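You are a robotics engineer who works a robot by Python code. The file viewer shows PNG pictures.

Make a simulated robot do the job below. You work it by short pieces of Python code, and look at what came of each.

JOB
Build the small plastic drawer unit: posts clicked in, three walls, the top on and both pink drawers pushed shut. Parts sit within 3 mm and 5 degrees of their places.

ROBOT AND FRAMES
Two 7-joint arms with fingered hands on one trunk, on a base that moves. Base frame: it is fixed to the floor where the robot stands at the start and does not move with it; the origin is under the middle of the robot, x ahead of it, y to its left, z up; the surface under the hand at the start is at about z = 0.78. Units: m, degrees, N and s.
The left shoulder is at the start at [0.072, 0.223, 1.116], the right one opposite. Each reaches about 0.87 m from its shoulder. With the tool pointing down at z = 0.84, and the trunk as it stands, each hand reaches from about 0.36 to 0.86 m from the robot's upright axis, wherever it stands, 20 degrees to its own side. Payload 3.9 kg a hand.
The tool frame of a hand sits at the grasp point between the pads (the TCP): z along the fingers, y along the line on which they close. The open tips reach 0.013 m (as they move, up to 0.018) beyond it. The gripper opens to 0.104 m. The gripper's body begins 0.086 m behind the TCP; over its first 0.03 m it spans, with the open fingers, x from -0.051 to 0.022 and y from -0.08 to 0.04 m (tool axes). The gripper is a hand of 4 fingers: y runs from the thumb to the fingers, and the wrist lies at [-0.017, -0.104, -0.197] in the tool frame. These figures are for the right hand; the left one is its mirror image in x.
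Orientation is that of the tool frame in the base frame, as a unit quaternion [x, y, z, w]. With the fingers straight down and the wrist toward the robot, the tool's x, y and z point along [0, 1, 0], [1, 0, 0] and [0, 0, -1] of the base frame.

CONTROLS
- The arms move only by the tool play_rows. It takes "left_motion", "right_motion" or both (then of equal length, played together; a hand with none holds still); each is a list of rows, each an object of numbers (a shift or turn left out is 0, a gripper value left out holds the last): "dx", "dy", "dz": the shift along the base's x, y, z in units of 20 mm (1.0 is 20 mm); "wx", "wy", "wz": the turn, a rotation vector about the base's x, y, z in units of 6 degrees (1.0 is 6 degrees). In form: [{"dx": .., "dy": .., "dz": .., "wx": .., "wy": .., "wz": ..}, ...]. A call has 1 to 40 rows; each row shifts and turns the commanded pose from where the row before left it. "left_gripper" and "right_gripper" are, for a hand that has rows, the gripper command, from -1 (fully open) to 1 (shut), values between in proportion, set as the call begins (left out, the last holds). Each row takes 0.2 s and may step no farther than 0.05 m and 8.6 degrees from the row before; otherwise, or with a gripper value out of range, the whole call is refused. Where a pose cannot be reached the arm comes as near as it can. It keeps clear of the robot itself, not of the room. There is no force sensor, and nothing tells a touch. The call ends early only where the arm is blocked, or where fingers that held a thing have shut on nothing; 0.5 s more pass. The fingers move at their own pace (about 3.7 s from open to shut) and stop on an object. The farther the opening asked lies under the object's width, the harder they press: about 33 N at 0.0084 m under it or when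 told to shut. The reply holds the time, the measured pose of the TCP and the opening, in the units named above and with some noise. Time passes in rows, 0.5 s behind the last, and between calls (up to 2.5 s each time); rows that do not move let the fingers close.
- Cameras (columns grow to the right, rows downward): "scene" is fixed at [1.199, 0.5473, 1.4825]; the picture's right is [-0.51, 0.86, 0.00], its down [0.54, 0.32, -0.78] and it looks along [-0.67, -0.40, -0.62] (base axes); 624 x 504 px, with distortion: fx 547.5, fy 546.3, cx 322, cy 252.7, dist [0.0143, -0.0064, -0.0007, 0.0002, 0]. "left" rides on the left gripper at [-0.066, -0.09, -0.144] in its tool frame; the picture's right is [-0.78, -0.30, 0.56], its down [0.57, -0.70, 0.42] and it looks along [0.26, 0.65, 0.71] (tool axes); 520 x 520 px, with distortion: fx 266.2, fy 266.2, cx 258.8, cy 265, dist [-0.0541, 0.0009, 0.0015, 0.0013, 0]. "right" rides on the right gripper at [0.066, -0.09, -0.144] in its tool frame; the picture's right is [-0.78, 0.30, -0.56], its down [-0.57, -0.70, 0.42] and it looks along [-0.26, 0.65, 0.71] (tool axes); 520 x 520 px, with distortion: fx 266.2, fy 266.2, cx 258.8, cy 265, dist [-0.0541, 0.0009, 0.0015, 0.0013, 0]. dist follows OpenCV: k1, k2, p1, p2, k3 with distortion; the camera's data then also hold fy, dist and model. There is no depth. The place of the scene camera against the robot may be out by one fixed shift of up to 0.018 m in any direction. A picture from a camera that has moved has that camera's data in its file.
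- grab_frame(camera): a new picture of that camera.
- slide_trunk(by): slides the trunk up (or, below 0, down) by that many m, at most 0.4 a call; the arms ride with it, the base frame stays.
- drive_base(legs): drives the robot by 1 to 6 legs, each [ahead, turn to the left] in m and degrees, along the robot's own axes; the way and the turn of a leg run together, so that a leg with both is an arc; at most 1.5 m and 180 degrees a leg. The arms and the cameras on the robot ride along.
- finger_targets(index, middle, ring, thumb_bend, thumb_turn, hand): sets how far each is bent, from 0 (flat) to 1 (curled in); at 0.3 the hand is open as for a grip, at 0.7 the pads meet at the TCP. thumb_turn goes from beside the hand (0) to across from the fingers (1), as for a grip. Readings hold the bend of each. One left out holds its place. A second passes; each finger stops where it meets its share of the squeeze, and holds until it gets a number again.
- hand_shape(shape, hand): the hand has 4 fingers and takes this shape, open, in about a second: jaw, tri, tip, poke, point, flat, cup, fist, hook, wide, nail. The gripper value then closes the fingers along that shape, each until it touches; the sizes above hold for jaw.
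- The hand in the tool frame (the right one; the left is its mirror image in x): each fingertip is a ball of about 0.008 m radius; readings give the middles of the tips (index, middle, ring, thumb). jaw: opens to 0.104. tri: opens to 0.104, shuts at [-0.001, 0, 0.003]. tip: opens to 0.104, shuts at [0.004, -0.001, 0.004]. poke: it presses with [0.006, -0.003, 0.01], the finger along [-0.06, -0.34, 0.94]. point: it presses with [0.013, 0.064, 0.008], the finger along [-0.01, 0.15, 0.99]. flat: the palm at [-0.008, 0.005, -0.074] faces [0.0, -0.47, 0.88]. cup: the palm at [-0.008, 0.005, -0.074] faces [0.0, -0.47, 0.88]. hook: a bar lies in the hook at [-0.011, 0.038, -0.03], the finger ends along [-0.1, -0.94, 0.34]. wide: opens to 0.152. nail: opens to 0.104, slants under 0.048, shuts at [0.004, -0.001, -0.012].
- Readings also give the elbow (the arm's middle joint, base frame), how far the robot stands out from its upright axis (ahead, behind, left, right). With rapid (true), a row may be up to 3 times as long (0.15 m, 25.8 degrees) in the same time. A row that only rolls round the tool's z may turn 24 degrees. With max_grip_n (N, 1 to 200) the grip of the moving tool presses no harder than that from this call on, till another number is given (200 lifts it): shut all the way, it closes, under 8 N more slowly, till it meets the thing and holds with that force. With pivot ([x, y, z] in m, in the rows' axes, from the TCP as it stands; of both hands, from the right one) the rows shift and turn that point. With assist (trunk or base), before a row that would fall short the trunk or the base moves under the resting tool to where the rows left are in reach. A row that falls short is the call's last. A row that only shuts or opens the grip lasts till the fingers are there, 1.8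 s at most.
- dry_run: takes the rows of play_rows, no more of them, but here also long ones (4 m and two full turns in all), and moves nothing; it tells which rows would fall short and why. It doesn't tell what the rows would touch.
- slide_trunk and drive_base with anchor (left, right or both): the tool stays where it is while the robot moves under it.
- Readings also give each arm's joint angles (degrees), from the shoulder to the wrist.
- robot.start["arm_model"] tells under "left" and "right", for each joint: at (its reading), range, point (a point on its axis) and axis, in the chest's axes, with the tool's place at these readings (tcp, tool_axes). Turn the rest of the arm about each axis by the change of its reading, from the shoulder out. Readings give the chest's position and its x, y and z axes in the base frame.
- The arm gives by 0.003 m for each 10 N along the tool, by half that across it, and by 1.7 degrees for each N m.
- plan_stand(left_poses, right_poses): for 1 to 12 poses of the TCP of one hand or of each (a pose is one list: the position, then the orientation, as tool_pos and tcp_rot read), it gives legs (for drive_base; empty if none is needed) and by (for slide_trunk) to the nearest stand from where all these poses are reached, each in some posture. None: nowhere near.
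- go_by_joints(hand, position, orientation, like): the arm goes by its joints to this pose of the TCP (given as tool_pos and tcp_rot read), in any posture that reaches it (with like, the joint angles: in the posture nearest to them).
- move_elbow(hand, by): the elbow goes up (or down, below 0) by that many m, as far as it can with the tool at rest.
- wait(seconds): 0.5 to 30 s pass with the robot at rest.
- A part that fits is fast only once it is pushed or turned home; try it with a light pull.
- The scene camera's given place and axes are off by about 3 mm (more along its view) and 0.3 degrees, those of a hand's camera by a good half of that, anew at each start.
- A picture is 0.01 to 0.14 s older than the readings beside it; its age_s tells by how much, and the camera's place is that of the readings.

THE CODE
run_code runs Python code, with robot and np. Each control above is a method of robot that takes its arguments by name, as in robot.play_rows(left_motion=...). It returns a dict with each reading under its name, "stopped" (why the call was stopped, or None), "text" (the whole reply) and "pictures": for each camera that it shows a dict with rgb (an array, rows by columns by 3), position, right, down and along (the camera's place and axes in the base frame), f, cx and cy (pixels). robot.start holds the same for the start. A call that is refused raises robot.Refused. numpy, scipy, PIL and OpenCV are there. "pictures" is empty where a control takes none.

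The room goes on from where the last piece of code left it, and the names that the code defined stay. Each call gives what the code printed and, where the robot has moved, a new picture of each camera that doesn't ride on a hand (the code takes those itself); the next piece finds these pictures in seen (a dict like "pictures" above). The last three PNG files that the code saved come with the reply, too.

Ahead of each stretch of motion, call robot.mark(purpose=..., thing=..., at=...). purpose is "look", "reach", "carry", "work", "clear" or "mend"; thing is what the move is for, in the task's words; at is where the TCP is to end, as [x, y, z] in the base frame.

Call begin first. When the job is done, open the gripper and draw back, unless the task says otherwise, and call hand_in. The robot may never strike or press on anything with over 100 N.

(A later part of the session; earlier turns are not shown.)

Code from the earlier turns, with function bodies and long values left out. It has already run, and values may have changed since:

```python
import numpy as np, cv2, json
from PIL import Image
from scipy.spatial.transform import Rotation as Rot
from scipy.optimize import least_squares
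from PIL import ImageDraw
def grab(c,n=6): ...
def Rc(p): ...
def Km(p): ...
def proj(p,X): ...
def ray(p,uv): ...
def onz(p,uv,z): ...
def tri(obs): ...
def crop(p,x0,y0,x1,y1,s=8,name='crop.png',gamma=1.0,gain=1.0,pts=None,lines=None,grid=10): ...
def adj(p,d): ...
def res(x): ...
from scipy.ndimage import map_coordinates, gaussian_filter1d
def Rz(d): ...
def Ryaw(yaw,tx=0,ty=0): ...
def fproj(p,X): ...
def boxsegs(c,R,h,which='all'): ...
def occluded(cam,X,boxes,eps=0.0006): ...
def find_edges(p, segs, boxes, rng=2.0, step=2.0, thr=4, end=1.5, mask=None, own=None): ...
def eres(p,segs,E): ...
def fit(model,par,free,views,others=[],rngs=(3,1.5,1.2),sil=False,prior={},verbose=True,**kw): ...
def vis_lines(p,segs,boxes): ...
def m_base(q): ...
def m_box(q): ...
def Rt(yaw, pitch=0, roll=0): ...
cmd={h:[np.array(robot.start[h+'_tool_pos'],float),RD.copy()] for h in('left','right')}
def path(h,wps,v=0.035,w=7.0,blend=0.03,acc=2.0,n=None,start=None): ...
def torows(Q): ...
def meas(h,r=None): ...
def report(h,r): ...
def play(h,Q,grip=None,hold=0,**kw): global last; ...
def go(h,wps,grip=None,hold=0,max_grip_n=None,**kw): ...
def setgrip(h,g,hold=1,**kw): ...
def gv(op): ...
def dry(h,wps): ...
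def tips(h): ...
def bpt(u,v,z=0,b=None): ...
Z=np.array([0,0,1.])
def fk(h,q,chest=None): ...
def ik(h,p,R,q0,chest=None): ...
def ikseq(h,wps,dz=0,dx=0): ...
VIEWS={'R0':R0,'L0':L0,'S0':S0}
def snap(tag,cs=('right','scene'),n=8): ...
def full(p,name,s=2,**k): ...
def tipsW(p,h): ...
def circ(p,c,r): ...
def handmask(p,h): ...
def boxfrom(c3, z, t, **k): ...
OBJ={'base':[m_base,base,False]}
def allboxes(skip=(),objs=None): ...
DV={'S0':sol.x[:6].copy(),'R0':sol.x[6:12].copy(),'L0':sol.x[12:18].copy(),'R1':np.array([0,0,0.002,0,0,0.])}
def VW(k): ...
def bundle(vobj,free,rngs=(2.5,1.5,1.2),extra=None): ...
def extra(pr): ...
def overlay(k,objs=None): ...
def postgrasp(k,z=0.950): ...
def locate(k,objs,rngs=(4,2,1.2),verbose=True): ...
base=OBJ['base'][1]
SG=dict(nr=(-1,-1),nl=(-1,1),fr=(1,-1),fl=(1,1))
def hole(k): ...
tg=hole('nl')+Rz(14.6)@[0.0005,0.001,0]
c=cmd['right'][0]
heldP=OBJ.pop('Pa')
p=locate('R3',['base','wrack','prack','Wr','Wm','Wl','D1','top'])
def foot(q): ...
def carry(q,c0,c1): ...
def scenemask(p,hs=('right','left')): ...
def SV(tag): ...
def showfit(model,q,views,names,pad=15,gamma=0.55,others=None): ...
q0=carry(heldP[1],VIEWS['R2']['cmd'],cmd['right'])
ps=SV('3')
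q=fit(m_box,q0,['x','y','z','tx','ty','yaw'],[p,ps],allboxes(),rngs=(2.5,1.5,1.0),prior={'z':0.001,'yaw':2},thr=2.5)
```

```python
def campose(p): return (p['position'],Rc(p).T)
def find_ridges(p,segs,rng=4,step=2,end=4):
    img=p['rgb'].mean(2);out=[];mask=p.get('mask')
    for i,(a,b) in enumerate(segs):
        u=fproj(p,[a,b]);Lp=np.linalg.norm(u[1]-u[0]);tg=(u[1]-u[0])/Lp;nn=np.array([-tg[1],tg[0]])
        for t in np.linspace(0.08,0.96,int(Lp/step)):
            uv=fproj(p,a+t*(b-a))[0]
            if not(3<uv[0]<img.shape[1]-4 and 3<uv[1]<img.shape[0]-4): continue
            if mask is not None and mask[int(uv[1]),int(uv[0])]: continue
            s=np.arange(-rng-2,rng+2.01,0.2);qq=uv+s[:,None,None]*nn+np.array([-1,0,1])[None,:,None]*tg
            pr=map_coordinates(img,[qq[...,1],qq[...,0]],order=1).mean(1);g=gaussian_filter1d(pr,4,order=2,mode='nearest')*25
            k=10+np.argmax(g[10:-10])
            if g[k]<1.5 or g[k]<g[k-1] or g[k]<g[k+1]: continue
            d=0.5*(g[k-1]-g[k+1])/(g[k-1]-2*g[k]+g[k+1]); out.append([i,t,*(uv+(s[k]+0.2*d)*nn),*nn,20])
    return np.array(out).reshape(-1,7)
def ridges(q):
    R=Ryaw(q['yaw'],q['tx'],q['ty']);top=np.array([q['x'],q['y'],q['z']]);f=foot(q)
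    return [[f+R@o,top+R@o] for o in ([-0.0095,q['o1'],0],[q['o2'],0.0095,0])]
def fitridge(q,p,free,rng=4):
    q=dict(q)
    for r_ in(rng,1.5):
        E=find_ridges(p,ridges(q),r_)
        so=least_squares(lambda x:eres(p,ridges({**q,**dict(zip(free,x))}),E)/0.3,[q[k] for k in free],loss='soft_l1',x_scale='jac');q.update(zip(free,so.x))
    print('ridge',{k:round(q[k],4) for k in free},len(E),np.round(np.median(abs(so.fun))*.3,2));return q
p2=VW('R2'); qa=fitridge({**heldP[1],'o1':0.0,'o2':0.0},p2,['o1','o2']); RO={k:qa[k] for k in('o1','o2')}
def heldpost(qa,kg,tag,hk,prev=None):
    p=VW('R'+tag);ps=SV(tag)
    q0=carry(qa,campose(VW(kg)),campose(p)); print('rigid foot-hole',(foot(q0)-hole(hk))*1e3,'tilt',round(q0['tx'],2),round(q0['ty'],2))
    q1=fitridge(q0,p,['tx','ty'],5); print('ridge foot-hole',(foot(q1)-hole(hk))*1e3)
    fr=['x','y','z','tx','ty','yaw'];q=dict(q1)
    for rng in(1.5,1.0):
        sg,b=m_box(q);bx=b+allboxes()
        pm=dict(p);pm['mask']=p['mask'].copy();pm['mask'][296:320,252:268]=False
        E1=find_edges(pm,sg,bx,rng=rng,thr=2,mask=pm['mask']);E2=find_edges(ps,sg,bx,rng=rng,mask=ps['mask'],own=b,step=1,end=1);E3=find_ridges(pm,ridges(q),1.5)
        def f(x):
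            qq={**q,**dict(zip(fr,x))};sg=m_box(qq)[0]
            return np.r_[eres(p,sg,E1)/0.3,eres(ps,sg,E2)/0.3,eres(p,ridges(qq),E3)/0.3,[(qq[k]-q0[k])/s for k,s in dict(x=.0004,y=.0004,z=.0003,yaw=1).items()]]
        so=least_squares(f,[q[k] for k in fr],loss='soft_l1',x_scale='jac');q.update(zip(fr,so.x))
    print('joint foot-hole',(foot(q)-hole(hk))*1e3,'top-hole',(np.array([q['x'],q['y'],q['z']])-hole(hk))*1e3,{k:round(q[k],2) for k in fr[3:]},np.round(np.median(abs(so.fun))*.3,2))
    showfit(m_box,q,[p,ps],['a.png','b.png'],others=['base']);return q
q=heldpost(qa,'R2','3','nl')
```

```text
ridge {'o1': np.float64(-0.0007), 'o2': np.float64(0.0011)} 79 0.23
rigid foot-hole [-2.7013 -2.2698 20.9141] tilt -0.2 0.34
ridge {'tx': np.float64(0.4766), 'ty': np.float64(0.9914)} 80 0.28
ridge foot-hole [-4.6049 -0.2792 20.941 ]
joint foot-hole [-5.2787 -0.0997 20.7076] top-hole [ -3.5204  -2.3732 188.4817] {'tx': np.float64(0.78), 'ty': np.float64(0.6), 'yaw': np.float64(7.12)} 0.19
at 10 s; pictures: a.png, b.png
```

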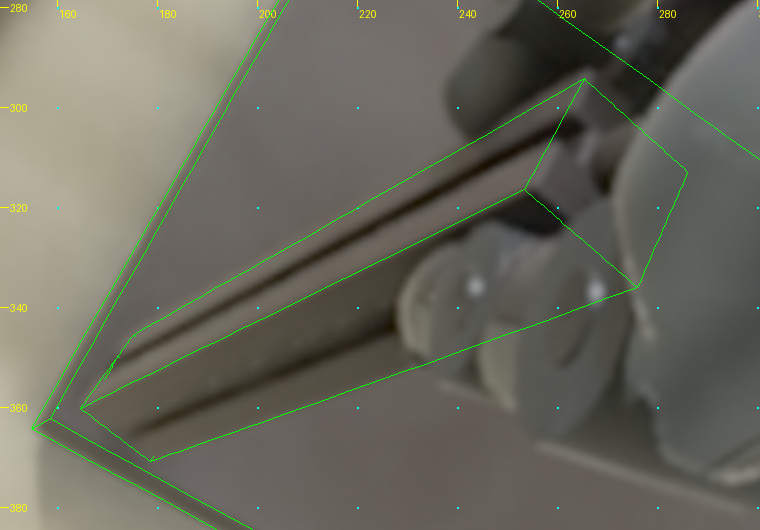

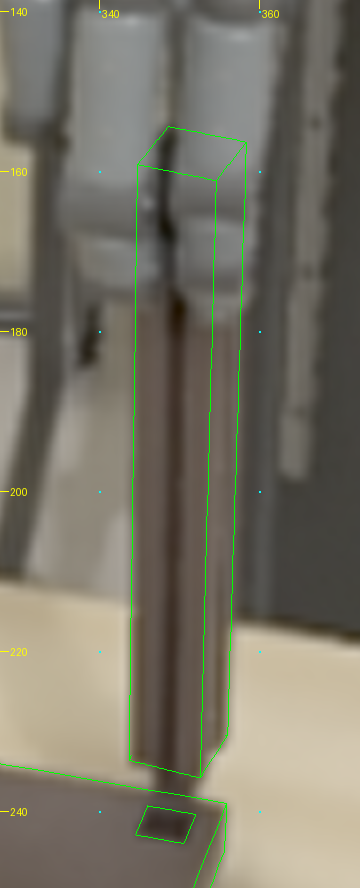

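```python
def rectify(p,c,yaw,half=0.02,px=600,name=None,gamma=0.5,gain=1.0,ticks=0.005,R=None):
    # top view on the plane through c: picture up = +u (yaw), left = +v
    half=np.broadcast_to(half,2); n=(px*half/half.max()).astype(int)
    gu=np.linspace(half[0],-half[0],n[0]);gv_=np.linspace(half[1],-half[1],n[1]);U,V=np.meshgrid(gu,gv_,indexing='ij');R=Rz(yaw) if R is None else R
    X=c+U[...,None]*R[:,0]+V[...,None]*R[:,1];uv=fproj(p,X.reshape(-1,3)).reshape(n[0],n[1],2).astype(np.float32)
    a=cv2.remap(p['rgb'].astype(np.float32),uv[...,0],uv[...,1],cv2.INTER_CUBIC)
    im=Image.fromarray((np.clip(a*gain/255,0,1)**gamma*255).astype(np.uint8));d=ImageDraw.Draw(im)
    for u in np.arange(-int(half[0]/ticks),int(half[0]/ticks)+1)*ticks:
        for v in np.arange(-int(half[1]/ticks),int(half[1]/ticks)+1)*ticks:
            x=(half[1]-v)/(2*half[1])*(n[1]-1);y=(half[0]-u)/(2*half[0])*(n[0]-1);d.ellipse([x-1,y-1,x+1,y+1],fill=(255,0,0) if u==0 and v==0 else (0,255,255))
    if name: im.save(name)
    return im
def side(ims,name):
    W=sum(i.width for i in ims);Hh=max(i.height for i in ims);o=Image.new('RGB',(W,Hh));x=0
    for i in ims:o.paste(i,(x,0));x+=i.width
    o.save(name)
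T=lambda q:np.array([q['x'],q['y'],q['z']])
q0=carry(qa,campose(VW('R2')),campose(VW('R3')))
side([rectify(VW('R1'),T(qa),13.1,px=500,gamma=.8,gain=2.5),rectify(VW('R2'),T(qa),13.1,px=500,gamma=.8,gain=2.5),rectify(VW('R3'),T(q0),14.6,px=500,gamma=.8,gain=2.5)],'a.png')
side([rectify(VW('R3'),foot(qa),13.1,px=500,gamma=.8,gain=1.3),rectify(VW('R2'),hole('nr'),14.6,px=500,gamma=.8,gain=2),rectify(VW('R3'),foot(q),14.6,px=500,gamma=1,gain=3)],'b.png')
```

```text
at 10 s; pictures: a.png, b.png
```

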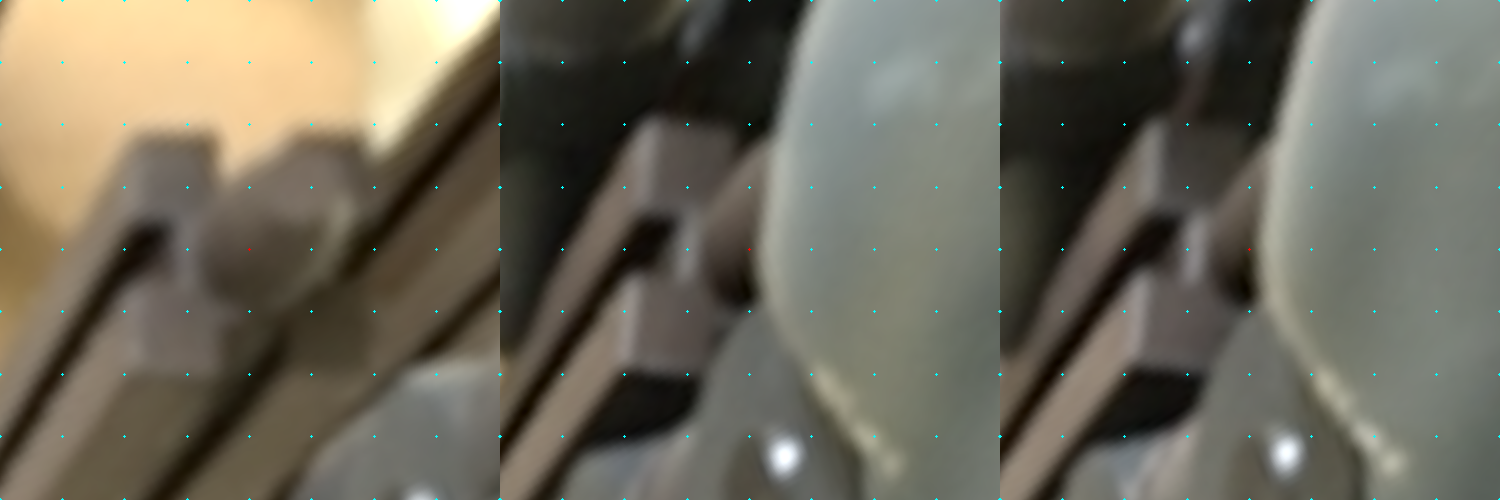

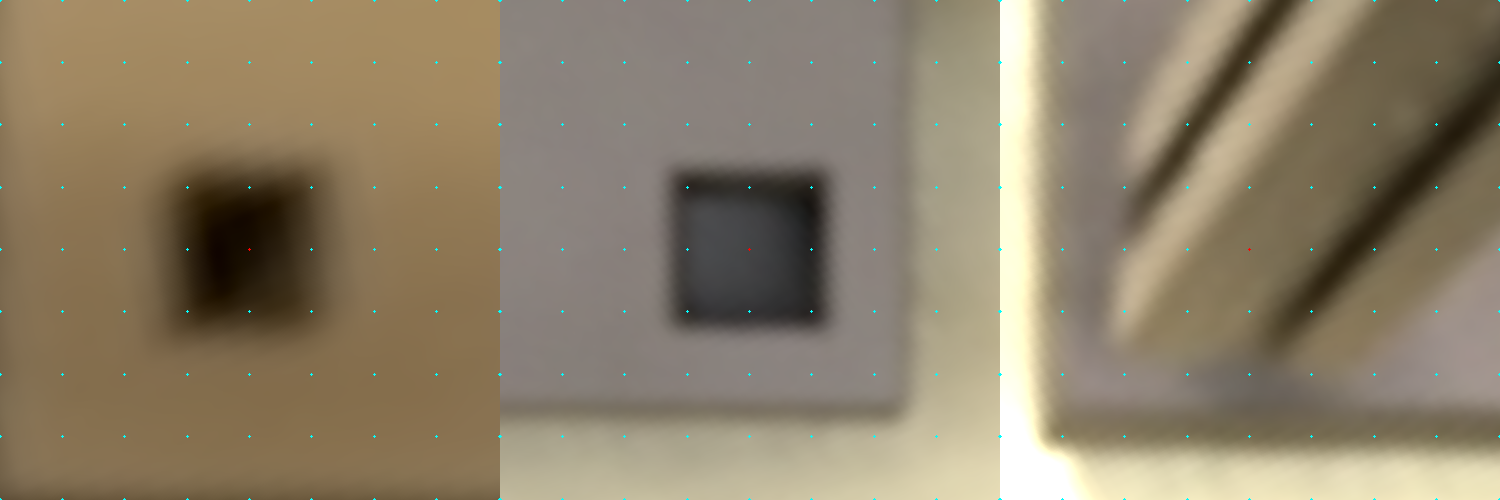

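```python
qa=fitridge({**heldP[1],'o1':0.0,'o2':0.0},VW('R1'),['o1','o2']); RO={k:qa[k] for k in('o1','o2')}
qb=dict(qa);qb['yaw']-=5.3;qb['y']-=0.0008
q=heldpost(qb,'R2','3','nl')
def objpose(q): return (T(q),Ryaw(q['yaw'],q.get('tx',0),q.get('ty',0)))
def handfor(h,q,goalP,goalR):
    P_,R_=objpose(q);dR=goalR@R_.T
    return goalP+dR@(cmd[h][0]-P_),dR@cmd[h][1]
seat,Rs=handfor('right',q,hole('nl')+q['t']*Z,Rz(base['yaw'])); print(seat,cmd['right'][0])
rectify(VW('R3'),T(q),q['yaw'],px=500,gamma=.8,gain=2.5,name='c.png')
```

```text
ridge {'o1': np.float64(-0.0012), 'o2': np.float64(0.0005)} 70 0.14
rigid foot-hole [-2.6824 -3.0696 20.9168] tilt -0.2 0.34
ridge {'tx': np.float64(1.091), 'ty': np.float64(1.6956)} 82 0.12
ridge foot-hole [-6.6474  0.7197 21.0167]
joint foot-hole [-4.9592  0.1244 20.8534] top-hole [ -3.0472  -2.3554 188.623 ] {'tx': np.float64(0.85), 'ty': np.float64(0.65), 'yaw': np.float64(7.59)} 0.11
[0.4107 0.153  0.9495] [0.4079 0.1505 0.9703]
at 10 s; pictures: a.png, b.png, c.png
```

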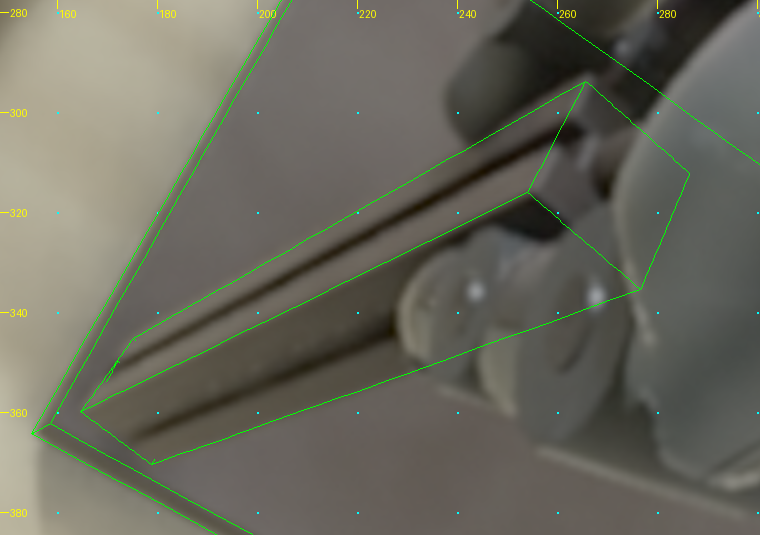

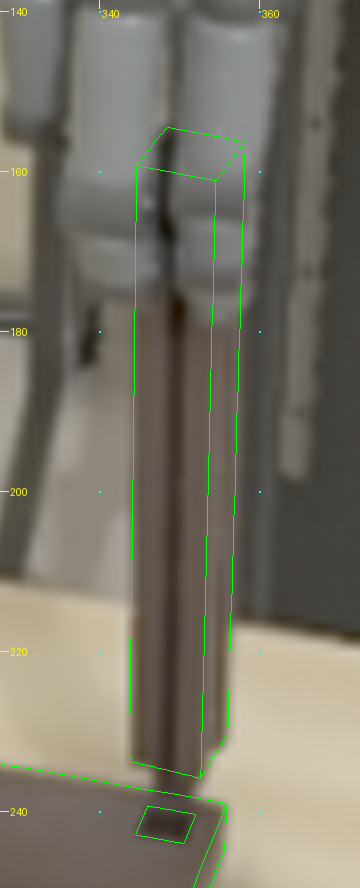

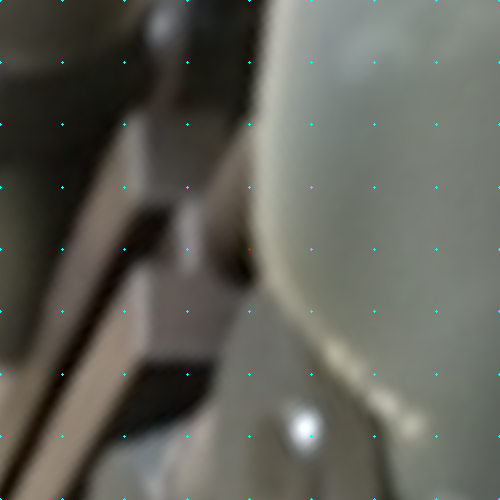

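```python
q['yaw']=8.6;q['x']+=0.0004
seat,Rs=handfor('right',q,hole('nl')+q['t']*Z,Rz(base['yaw']))
r=go('right',[(seat+0.0155*Z,Rs)],n=3)
snap('4');p=locate('R4',['base','wrack','prack','Wr','Wm','Wl','D1','top'])
q4=heldpost(q,'R3','4','nl')
side([rectify(VW('R4'),T(q4),14.6,px=500,gamma=.8,gain=2.5),rectify(VW('R4'),hole('nl')+0.0155*Z,14.6,px=500,gamma=1,gain=3),crop(VW('S4'),335,222,365,250,18,None,gamma=0.6)],'c.png')
```

```text
t=11.0 right pos [0.4111 0.1521 0.9626] err mm [ 0.7 -0.8 -2.4] rot err [0.32 0.08 0.02] open 0.0105 stopped None
R4 cam corr [-0.06 -0.74  3.95 -0.23  0.1   0.01] {'base': 228, 'wrack': 68, 'prack': 114, 'Wr': 18, 'Wm': 34, 'Wl': 57, 'D1': 140, 'top': 112} med 0.11 cam in cmd tool [ 0.0638 -0.0915 -0.1455]
rigid foot-hole [ 1.4938 -0.152  16.4735] tilt 0.24 -0.15
ridge {'tx': np.float64(0.4272), 'ty': np.float64(0.6562)} 83 0.04
ridge foot-hole [-0.8795  0.399  16.4871]
joint foot-hole [ 0.5538 -0.0946 16.565 ] top-hole [  0.8923  -0.9128 184.3614] {'tx': np.float64(0.28), 'ty': np.float64(0.12), 'yaw': np.float64(13.49)} 0.11
at 11 s; pictures: scene, a.png, b.png, c.png
```

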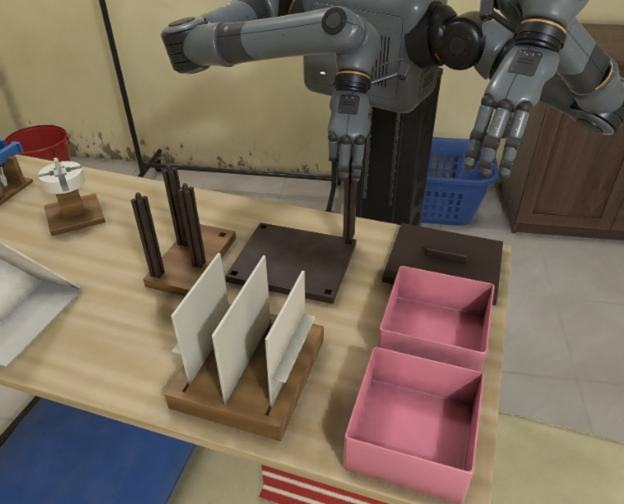

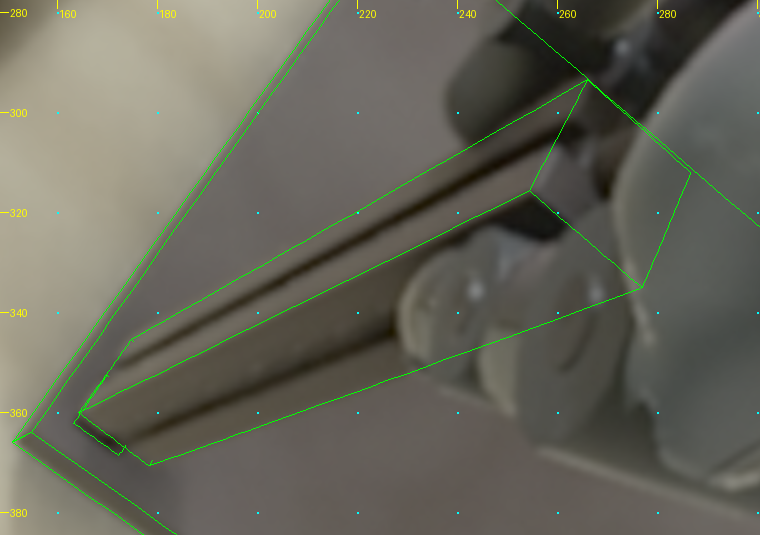

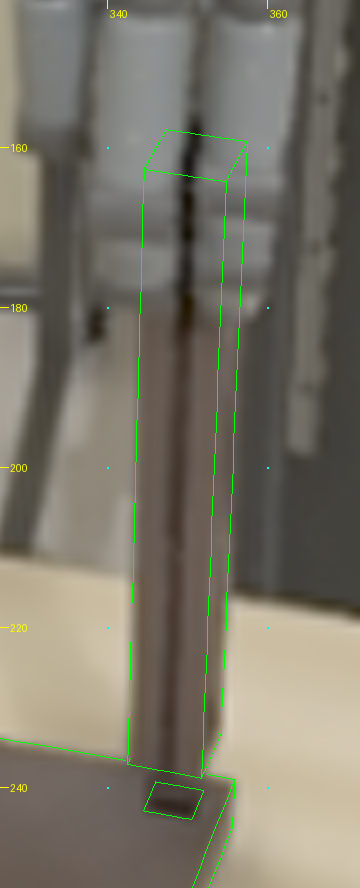

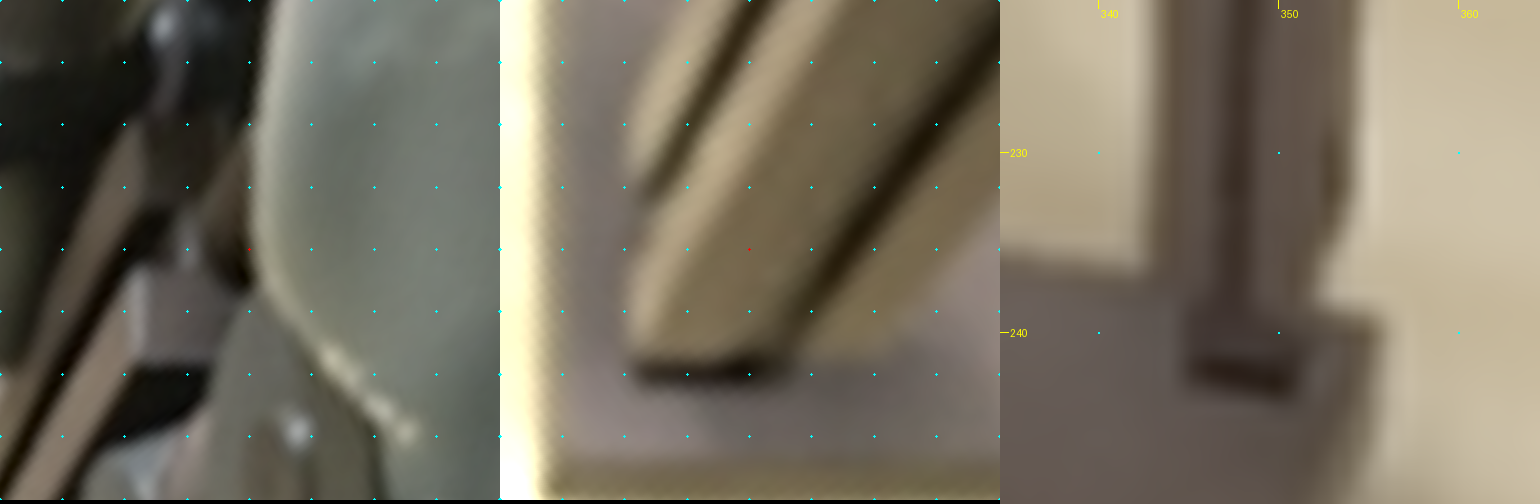

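```python
seat=cmd['right'][0]+[-0.0007,0.0002,-0.0165]
robot.mark(purpose='work',thing='first post',at=seat.tolist())
r=go('right',[(seat,None)],n=6);tips('right')
LOC=['base','wrack','prack','Wr','Wm','Wl','D1','top']
snap('5');p=locate('R5',LOC)
q5=heldpost(q4,'R4','5','nl')
def postpics(tag,q,hk,hgt=0):
    u=fproj(VW('S'+tag),hole(hk))[0].astype(int)
    side([rectify(VW('R'+tag),T(q),base['yaw'],px=400,gamma=.8,gain=2.5),rectify(VW('R'+tag),hole(hk)+hgt*Z,base['yaw'],px=400,gamma=1,gain=3),crop(VW('S'+tag),int(u[0])-14,int(u[1])-18,int(u[0])+15,int(u[1])+10,14,None,gamma=0.6)],'c.png')
postpics('5',q5,'nl')
```

```text
t=12.5 right pos [0.4084 0.1546 0.9586] err mm [-1.3  1.5 10.1] rot err [ 0.63 -0.28 -0.13] open 0.0113 stopped None
tips [[0.0084, 0.0139, 0.0042], [-0.0115, 0.0123, 0.0033], [-0.0301, -0.0041, -0.0644], [0.0, -0.017, 0.0029]] bend [0.66, 0.68, 1.0, 0.63, 1.0] joints [82.4, 23.7, -60.1, 107.0, -128.6, 92.8, -108.2] elbow [0.3785, -0.2342, 1.1122]
R5 cam corr [-0.49 -1.56  4.59 -0.19  0.11  0.2 ] {'base': 223, 'wrack': 67, 'prack': 121, 'Wr': 19, 'Wm': 32, 'Wl': 56, 'D1': 140, 'top': 115} med 0.1 cam in cmd tool [ 0.0651 -0.094  -0.1562]
rigid foot-hole [-1.4928  4.0382 10.9213] tilt 0.92 -0.18
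ridge {'tx': np.float64(0.3041), 'ty': np.float64(0.0845)} 83 0.09
ridge foot-hole [-2.2808  2.2276 10.9012]
joint foot-hole [ 1.2055  1.0041 12.1447] top-hole [ -2.8715   1.8962 179.8916] {'tx': np.float64(-0.3), 'ty': np.float64(-1.39), 'yaw': np.float64(12.86)} 0.13
at 12 s; pictures: scene, a.png, b.png, c.png
```

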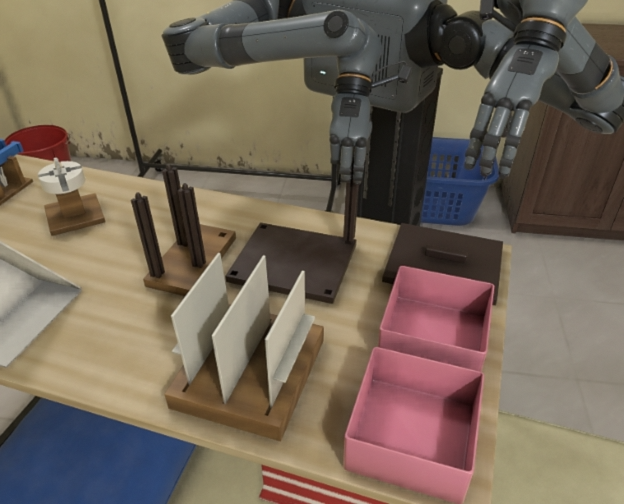

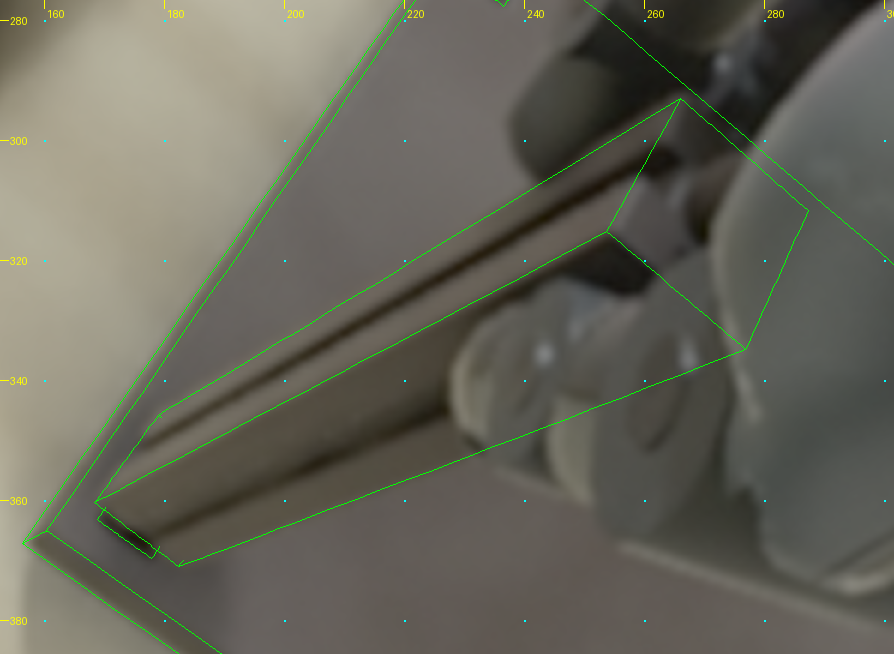

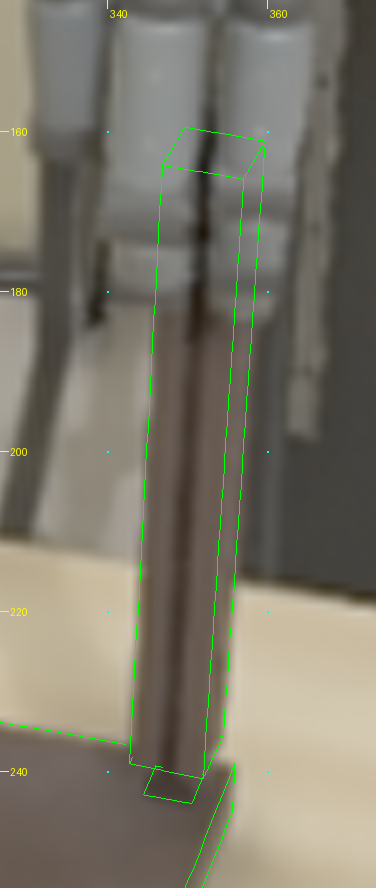

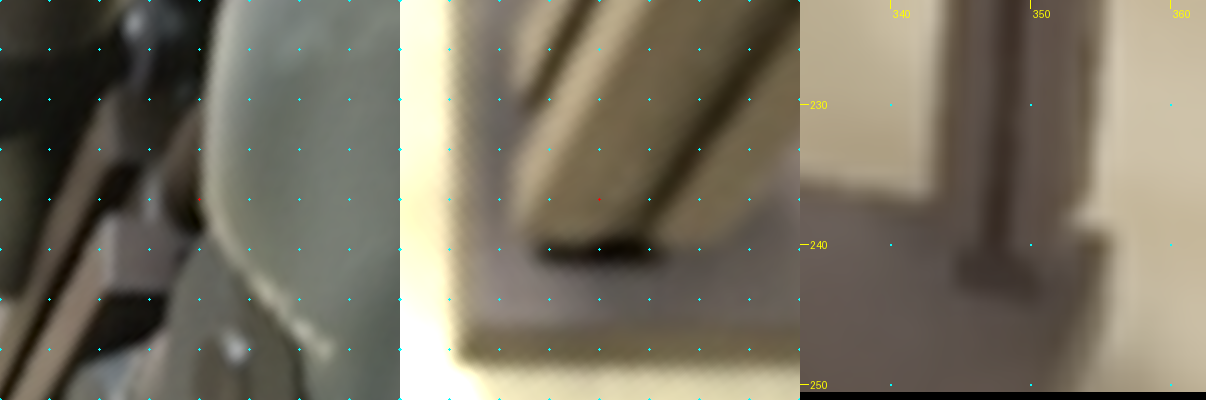

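```python
snap('5',n=24);p=locate('R5',LOC)
side([rectify(VW('R5'),hole('nl')+0.012*Z,14.6,px=600,gamma=1,gain=3),rectify(VW('R5'),hole('nl'),14.6,px=600,gamma=.7,gain=1.3)],'a.png')
side([rectify(VW('R1'),foot(qa),13.1,px=600,gamma=1,gain=2.5),rectify(VW('R2'),foot(qa),13.1,px=600,gamma=1,gain=2.5)],'b.png')
ims=[]
for t,hh in (('3',None),('4',None),('5',None)):
    ims.append(crop(VW('S'+t),338,228,360,248,22,None,gamma=1,gain=2.6))
side(ims,'c.png')
```

```text
R5 cam corr [-0.49 -1.56  4.59 -0.19  0.11  0.2 ] {'base': 224, 'wrack': 68, 'prack': 121, 'Wr': 19, 'Wm': 33, 'Wl': 56, 'D1': 140, 'top': 115} med 0.1 cam in cmd tool [ 0.0651 -0.094  -0.1562]
at 12 s; pictures: a.png, b.png, c.png
```

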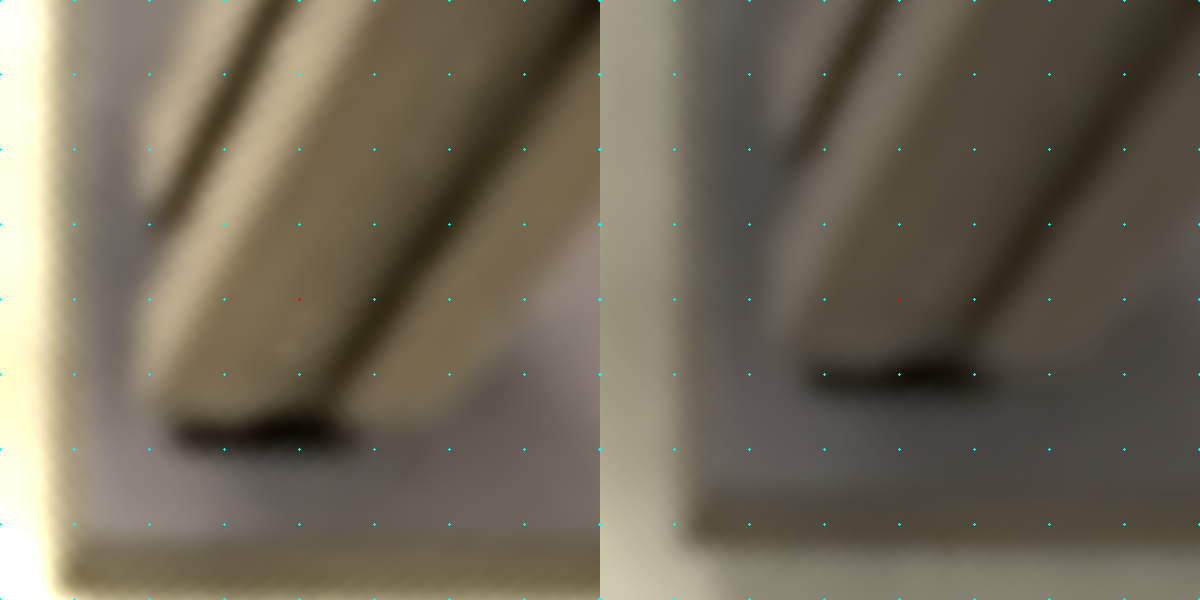

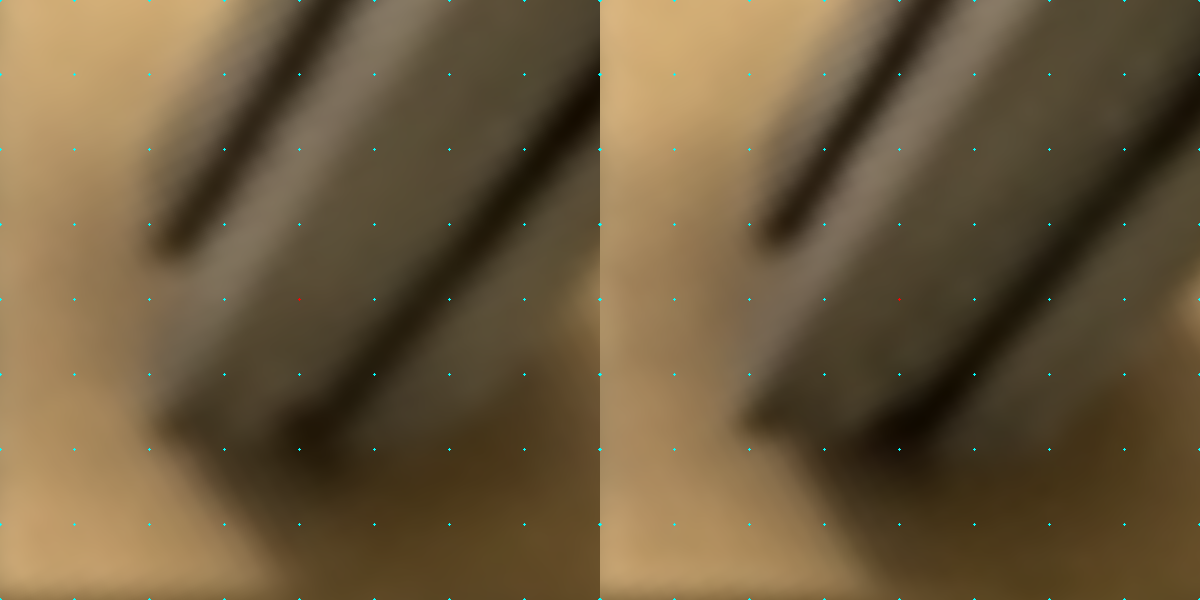

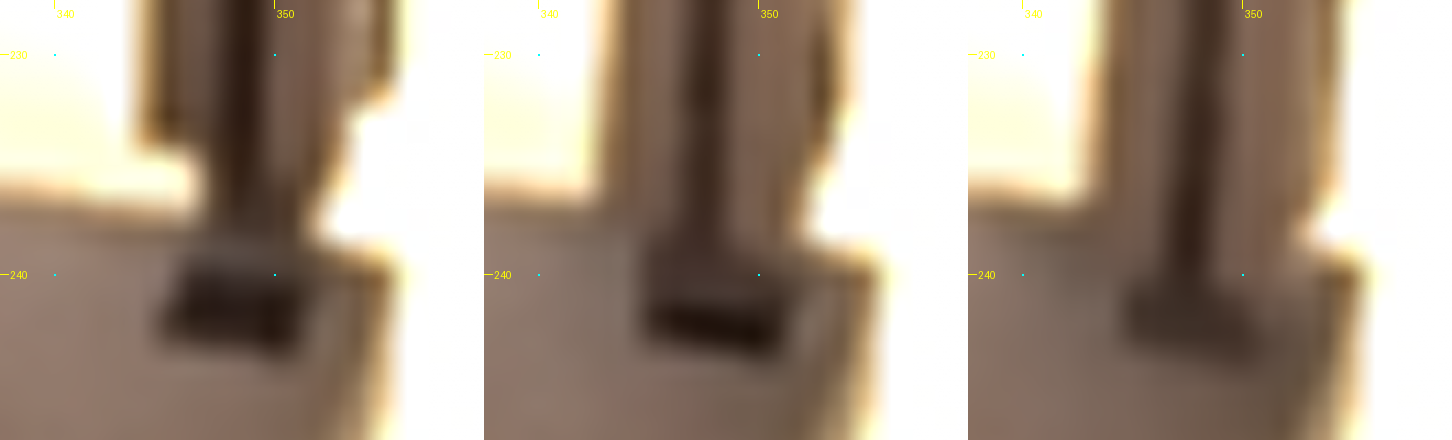

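```python
def m_post(q):
    R=Ryaw(q['yaw'],q['tx'],q['ty']);c=T(q)-R[:,2]*q['t']/2
    S=boxsegs(c,R,[0.00945,0.00945,q['t']/2],'vert')
    for s in(-1,1):
        for z in(-1,1):
            for a,b in((0.003,0.009),(-0.009,-0.003)):
                S.append([c+R@[s*0.0098,a,z*q['t']/2],c+R@[s*0.0098,b,z*q['t']/2]]);S.append([c+R@[a,s*0.0098,z*q['t']/2],c+R@[b,s*0.0098,z*q['t']/2]])
    return S,[(c,R,np.array([0.00945,0.00945,q['t']/2]))]
def uvw(d): return np.round(Rz(base['yaw']).T@d*1e3,2)
def heldpost(qa,kg,tag,hk,show=True,sig=0.0004):
    p=VW('R'+tag);ps=SV(tag)
    q0=carry(qa,campose(VW(kg)),campose(p))
    fr=['x','y','z','tx','ty','yaw'];q=dict(q0)
    for rng in(5,2,1.3,1.0):
        sg,b=m_post(q);b=[(b[0][0],b[0][1],b[0][2]+[0.0005,0.0005,0])];bx=b+allboxes()
        pm=dict(p);pm['mask']=p['mask']
        E1=find_edges(pm,sg,bx,rng=rng,thr=1.5,mask=pm['mask'],end=0.5,step=1.2) if rng<3 else np.zeros((0,7));E1[:,6]*=2
        E2=find_edges(ps,sg[:4],bx,rng=min(rng,2),mask=ps['mask'],own=b,step=1,end=1);E3=find_ridges(pm,ridges(q),max(rng,1.5))
        def f(x):
            qq={**q,**dict(zip(fr,x))};sg=m_post(qq)[0]
            return np.r_[eres(p,sg,E1)/0.3,eres(ps,sg,E2)/0.25,eres(p,ridges(qq),E3)/0.3,[(qq[k]-q0[k])/s for k,s in dict(x=sig,y=sig,z=sig/2,yaw=1,tx=1,ty=1).items()]]
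        so=least_squares(f,[q[k] for k in fr],loss='soft_l1',x_scale='jac');q.update(zip(fr,so.x))
    print('rigid foot',uvw(foot(q0)-hole(hk)),'| joint foot uvw',uvw(foot(q)-hole(hk)),'top',uvw(T(q)-hole(hk)),{k:round(float(q[k]),2) for k in fr[3:]},np.round(np.median(abs(so.fun))*.3,2))
    if show:
        u=fproj(ps,hole(hk))[0].astype(int);hg=(foot(q)-hole(hk))[2]
        side([rectify(p,T(q),base['yaw'],px=400,gamma=.8,gain=2.5),rectify(p,hole(hk)+hg*Z,base['yaw'],px=400,gamma=1,gain=2.8),crop(ps,int(u[0])-11,int(u[1])-14,int(u[0])+12,int(u[1])+8,18,None,gamma=1,gain=2.4)],'a.png')
    return q
q4=heldpost(q,'R3','4','nl',False);q5=heldpost(q4,'R4','5','nl',False)
def UV(u,v,w=0): return Rz(base['yaw'])@np.array([u,v,w])*1e-3
robot.mark(purpose='mend',thing='first post',at=seat.tolist())
r=go('right',[(seat+UV(0,0,10),None),(seat+UV(-0.8,0,13),None)],n=4,blend=0.002)
snap('6',n=16);p=locate('R6',LOC);q6=heldpost(q5,'R5','6','nl')
```

```text
rigid foot [ 1.41 -0.52 16.47] | joint foot uvw [ 0.68 -0.17 16.46] top [  0.44  -1.06 184.25] {'tx': 0.31, 'ty': -0.0, 'yaw': 13.3} 0.13
rigid foot [-0.26  4.35 10.82] | joint foot uvw [ 1.95  0.58 10.95] top [ -3.06   2.9  178.66] {'tx': -0.34, 'ty': -1.86, 'yaw': 12.62} 0.15
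t=13.5 right pos [0.4085 0.1536 0.9615] err mm [-0.4  0.7  0. ] rot err [ 0.19 -0.11  0.02] open 0.0106 stopped None
R6 cam corr [-0.57 -2.11  3.15 -0.15  0.08  0.13] {'base': 219, 'wrack': 67, 'prack': 116, 'Wr': 20, 'Wm': 34, 'Wl': 58, 'D1': 138, 'top': 110} med 0.1 cam in cmd tool [ 0.064  -0.0917 -0.1459]
rigid foot [ 1.6  -2.16 13.36] | joint foot uvw [-0.63  1.4  13.28] top [ -1.7    0.42 181.07] {'tx': 0.41, 'ty': -0.27, 'yaw': 13.15} 0.14
at 14 s; pictures: scene, a.png
```

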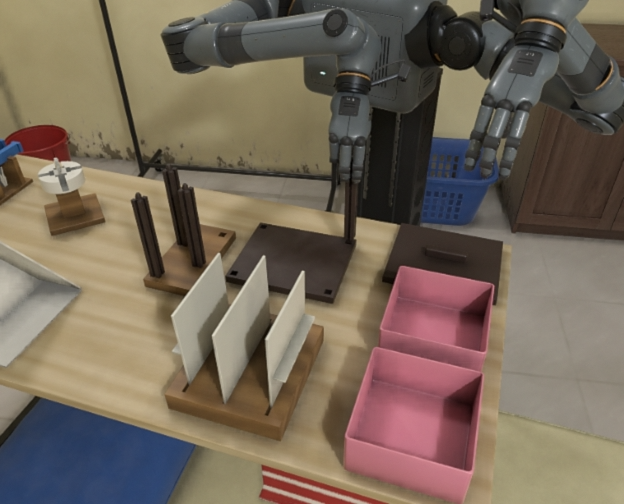

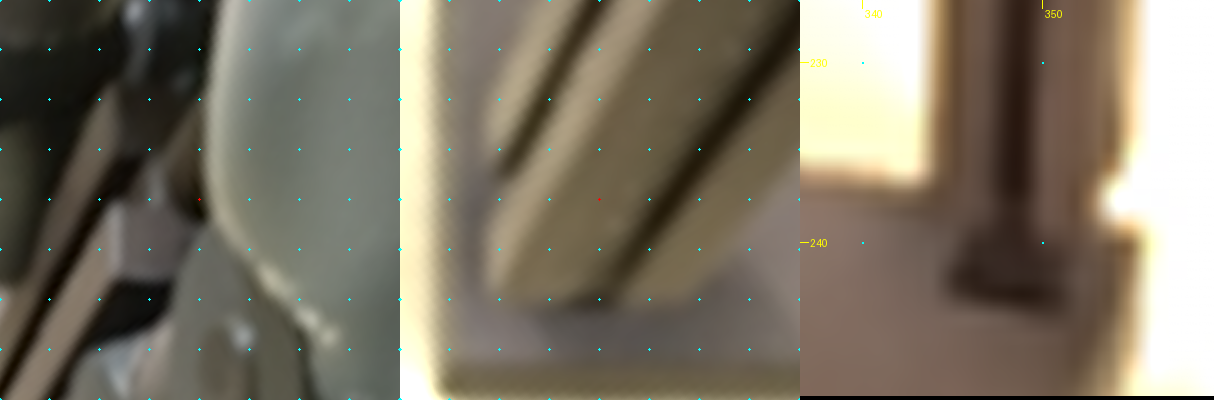

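```python
c=cmd['right'][0].copy()
r=go('right',[(c+UV(0.4,-1.3,-0.5),None),(c+UV(0.4,-1.3,-5),None)],n=5,blend=0.0005)
snap('7',n=16);p=locate('R7',LOC);q7=heldpost(q6,'R6','7','nl')
```

```text
t=14.6 right pos [0.4111 0.1506 0.9557] err mm [ 1.5 -1.1 -0.8] rot err [0.16 0.05 0.02] open 0.0106 stopped None
R7 cam corr [-0.84 -0.85  3.72  0.03  0.11  0.08] {'base': 220, 'wrack': 73, 'prack': 118, 'Wr': 21, 'Wm': 35, 'Wl': 57, 'D1': 144, 'top': 109} med 0.11 cam in cmd tool [ 0.0637 -0.0909 -0.1469]
rigid foot [ 0.3  -0.29  9.31] | joint foot uvw [-0.15 -0.12  9.29] top [ -0.32  -1.32 177.08] {'tx': 0.41, 'ty': 0.05, 'yaw': 13.31} 0.14
at 15 s; pictures: scene, a.png
```

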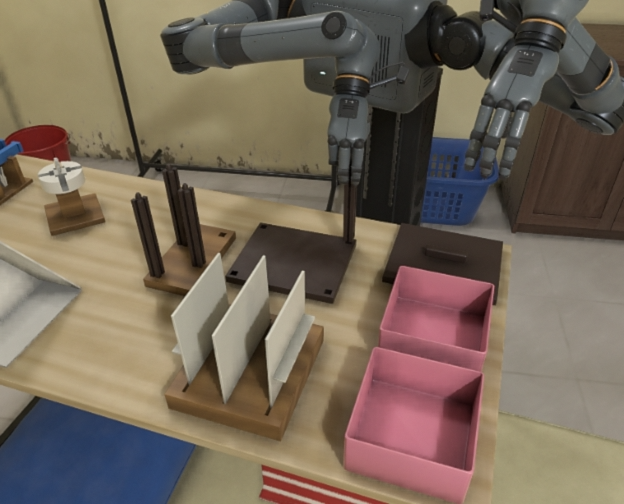

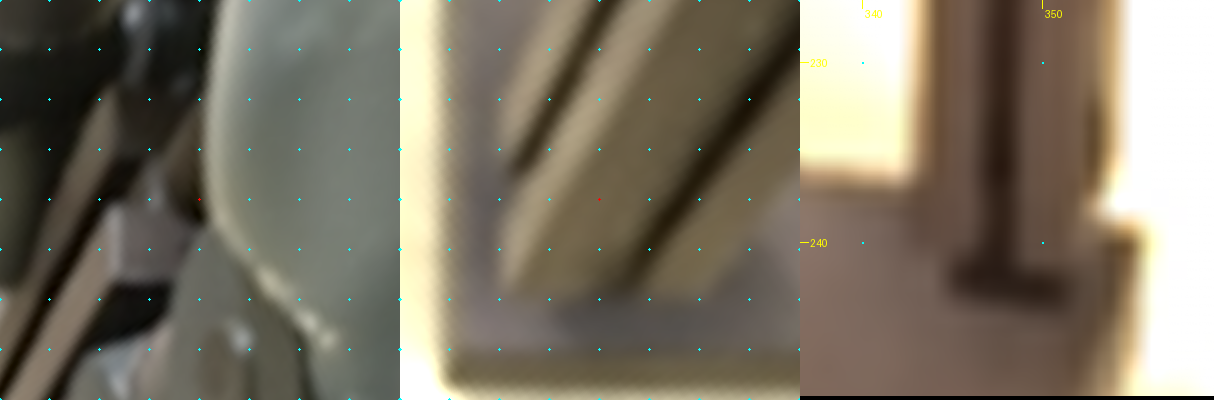

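```python
c=cmd['right'][0].copy(); seat=c+UV(0.2,1.0,-8.5)
robot.mark(purpose='work',thing='first post',at=seat.tolist())
r=go('right',[(seat,None),(seat+UV(1.6,-1.6,-8),None)],n=6,blend=0.002);tips('right')
snap('8',n=12);p=locate('R8',LOC);q8=heldpost(q7,'R7','8','nl')
```

```text
t=16.1 right pos [0.4102 0.1524 0.9476] err mm [-1.3  0.8  7.6] rot err [ 0.53 -0.21  0.18] open 0.0107 stopped None
tips [[0.0084, 0.0139, 0.0042], [-0.0105, 0.0121, 0.0034], [-0.0301, -0.0041, -0.0644], [0.0, -0.017, 0.0029]] bend [0.66, 0.67, 1.0, 0.63, 1.0] joints [81.9, 24.4, -61.4, 107.3, -128.9, 91.6, -108.0] elbow [0.3789, -0.2366, 1.1129]
R8 cam corr [-1.21 -1.48  4.54  0.16  0.11  0.05] {'base': 222, 'wrack': 70, 'prack': 122, 'Wr': 24, 'Wm': 36, 'Wl': 58, 'D1': 147, 'top': 111} med 0.11 cam in cmd tool [ 0.0641 -0.0939 -0.1546]
rigid foot [0.36 1.61 0.59] | joint foot uvw [-0.44  0.14  0.6 ] top [ -0.39  -0.55 168.4 ] {'tx': 0.23, 'ty': 0.08, 'yaw': 13.48} 0.12
at 16 s; pictures: scene, a.png
```

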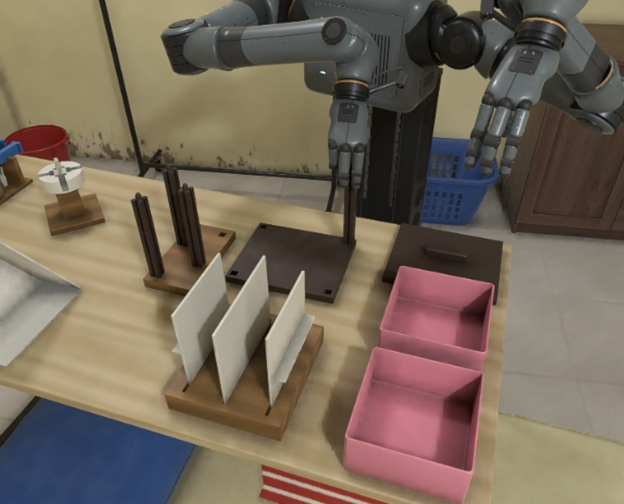

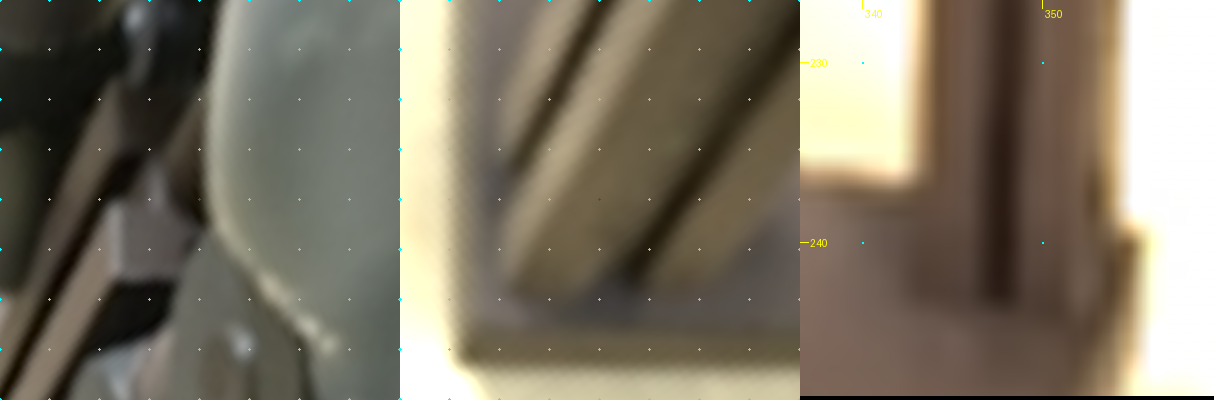

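```python
r=go('right',[(seat+UV(0,0,3.2),None)],n=4);tips('right')
snap('9',n=12);p=locate('R9',LOC[1:]);q9=heldpost(q8,'R8','9','nl')
def m_base(q):
    R=Ryaw(q['yaw'],q.get('tx',0),q.get('ty',0));c=T(q)-R[:,2]*q['t']/2;h=np.array([q['d']/2,q['w']/2,q['t']/2])
    S=boxsegs(c,R,h)
    for k,(sx,sy) in SG.items():
        if k not in FILLED: S+=boxsegs(c+R@[sx*q['hd']/2,sy*q['hw']/2,0],R,[q['hs']/2,q['hs']/2,q['t']/2],'top')
    return S,[(c,R,h)]
FILLED=['nl'];OBJ['base'][0]=m_base
for t in '89':
    p=locate('R'+t,LOC[1:],verbose=False)
    b=fit(m_base,{**base,'tx':0,'ty':0},['x','y','z','yaw','tx','ty'],[p,SV(t)],allboxes(['base'])+m_post(q9)[1],rngs=(2,1.2))
def diffpic(a,b,box,s,name,k=4):
    d=dict(VIEWS[a]);d['rgb']=np.clip(128+k*(VIEWS[b]['rgb']-VIEWS[a]['rgb']),0,255);return crop(d,*box,s,name,grid=20)
diffpic('S8','S9',(210,140,380,315),5,'b.png')
```

```text
t=17.2 right pos [0.4099 0.1507 0.9488] err mm [ 0.3 -2.  -2.4] rot err [-0.07 -0.07  0.02] open 0.0107 stopped None
tips [[0.0084, 0.0139, 0.0042], [-0.0105, 0.0121, 0.0034], [-0.0301, -0.0041, -0.0644], [0.0, -0.017, 0.0029]] bend [0.66, 0.67, 1.0, 0.63, 1.0] joints [81.4, 23.8, -60.4, 107.3, -129.2, 93.1, -108.7] elbow [0.3799, -0.2334, 1.1061]
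R9 cam corr [ 0.26 -1.    4.3  -0.17  0.12  0.11] {'wrack': 75, 'prack': 119, 'Wr': 24, 'Wm': 34, 'Wl': 55, 'D1': 146, 'top': 112} med 0.12 cam in cmd tool [ 0.0633 -0.0909 -0.1449]
rigid foot [-1.18 -2.21  2.07] | joint foot uvw [-0.2  -0.46  2.16] top [ -0.12  -1.12 169.96] {'tx': 0.21, 'ty': 0.08, 'yaw': 13.76} 0.12
x=0.5052(0.0001) y=0.0801(0.0001) z=0.7991(0.0001) yaw=14.7036(0.0385) tx=-0.0852(0.0475) ty=-0.0674(0.0604) [263, 202] med 0.08
x=0.5058(0.0000) y=0.0796(0.0001) z=0.7993(0.0001) yaw=14.7236(0.0368) tx=-0.0060(0.0471) ty=0.0228(0.0608) [269, 202] med 0.07
at 17 s; pictures: scene, a.png, b.png
```

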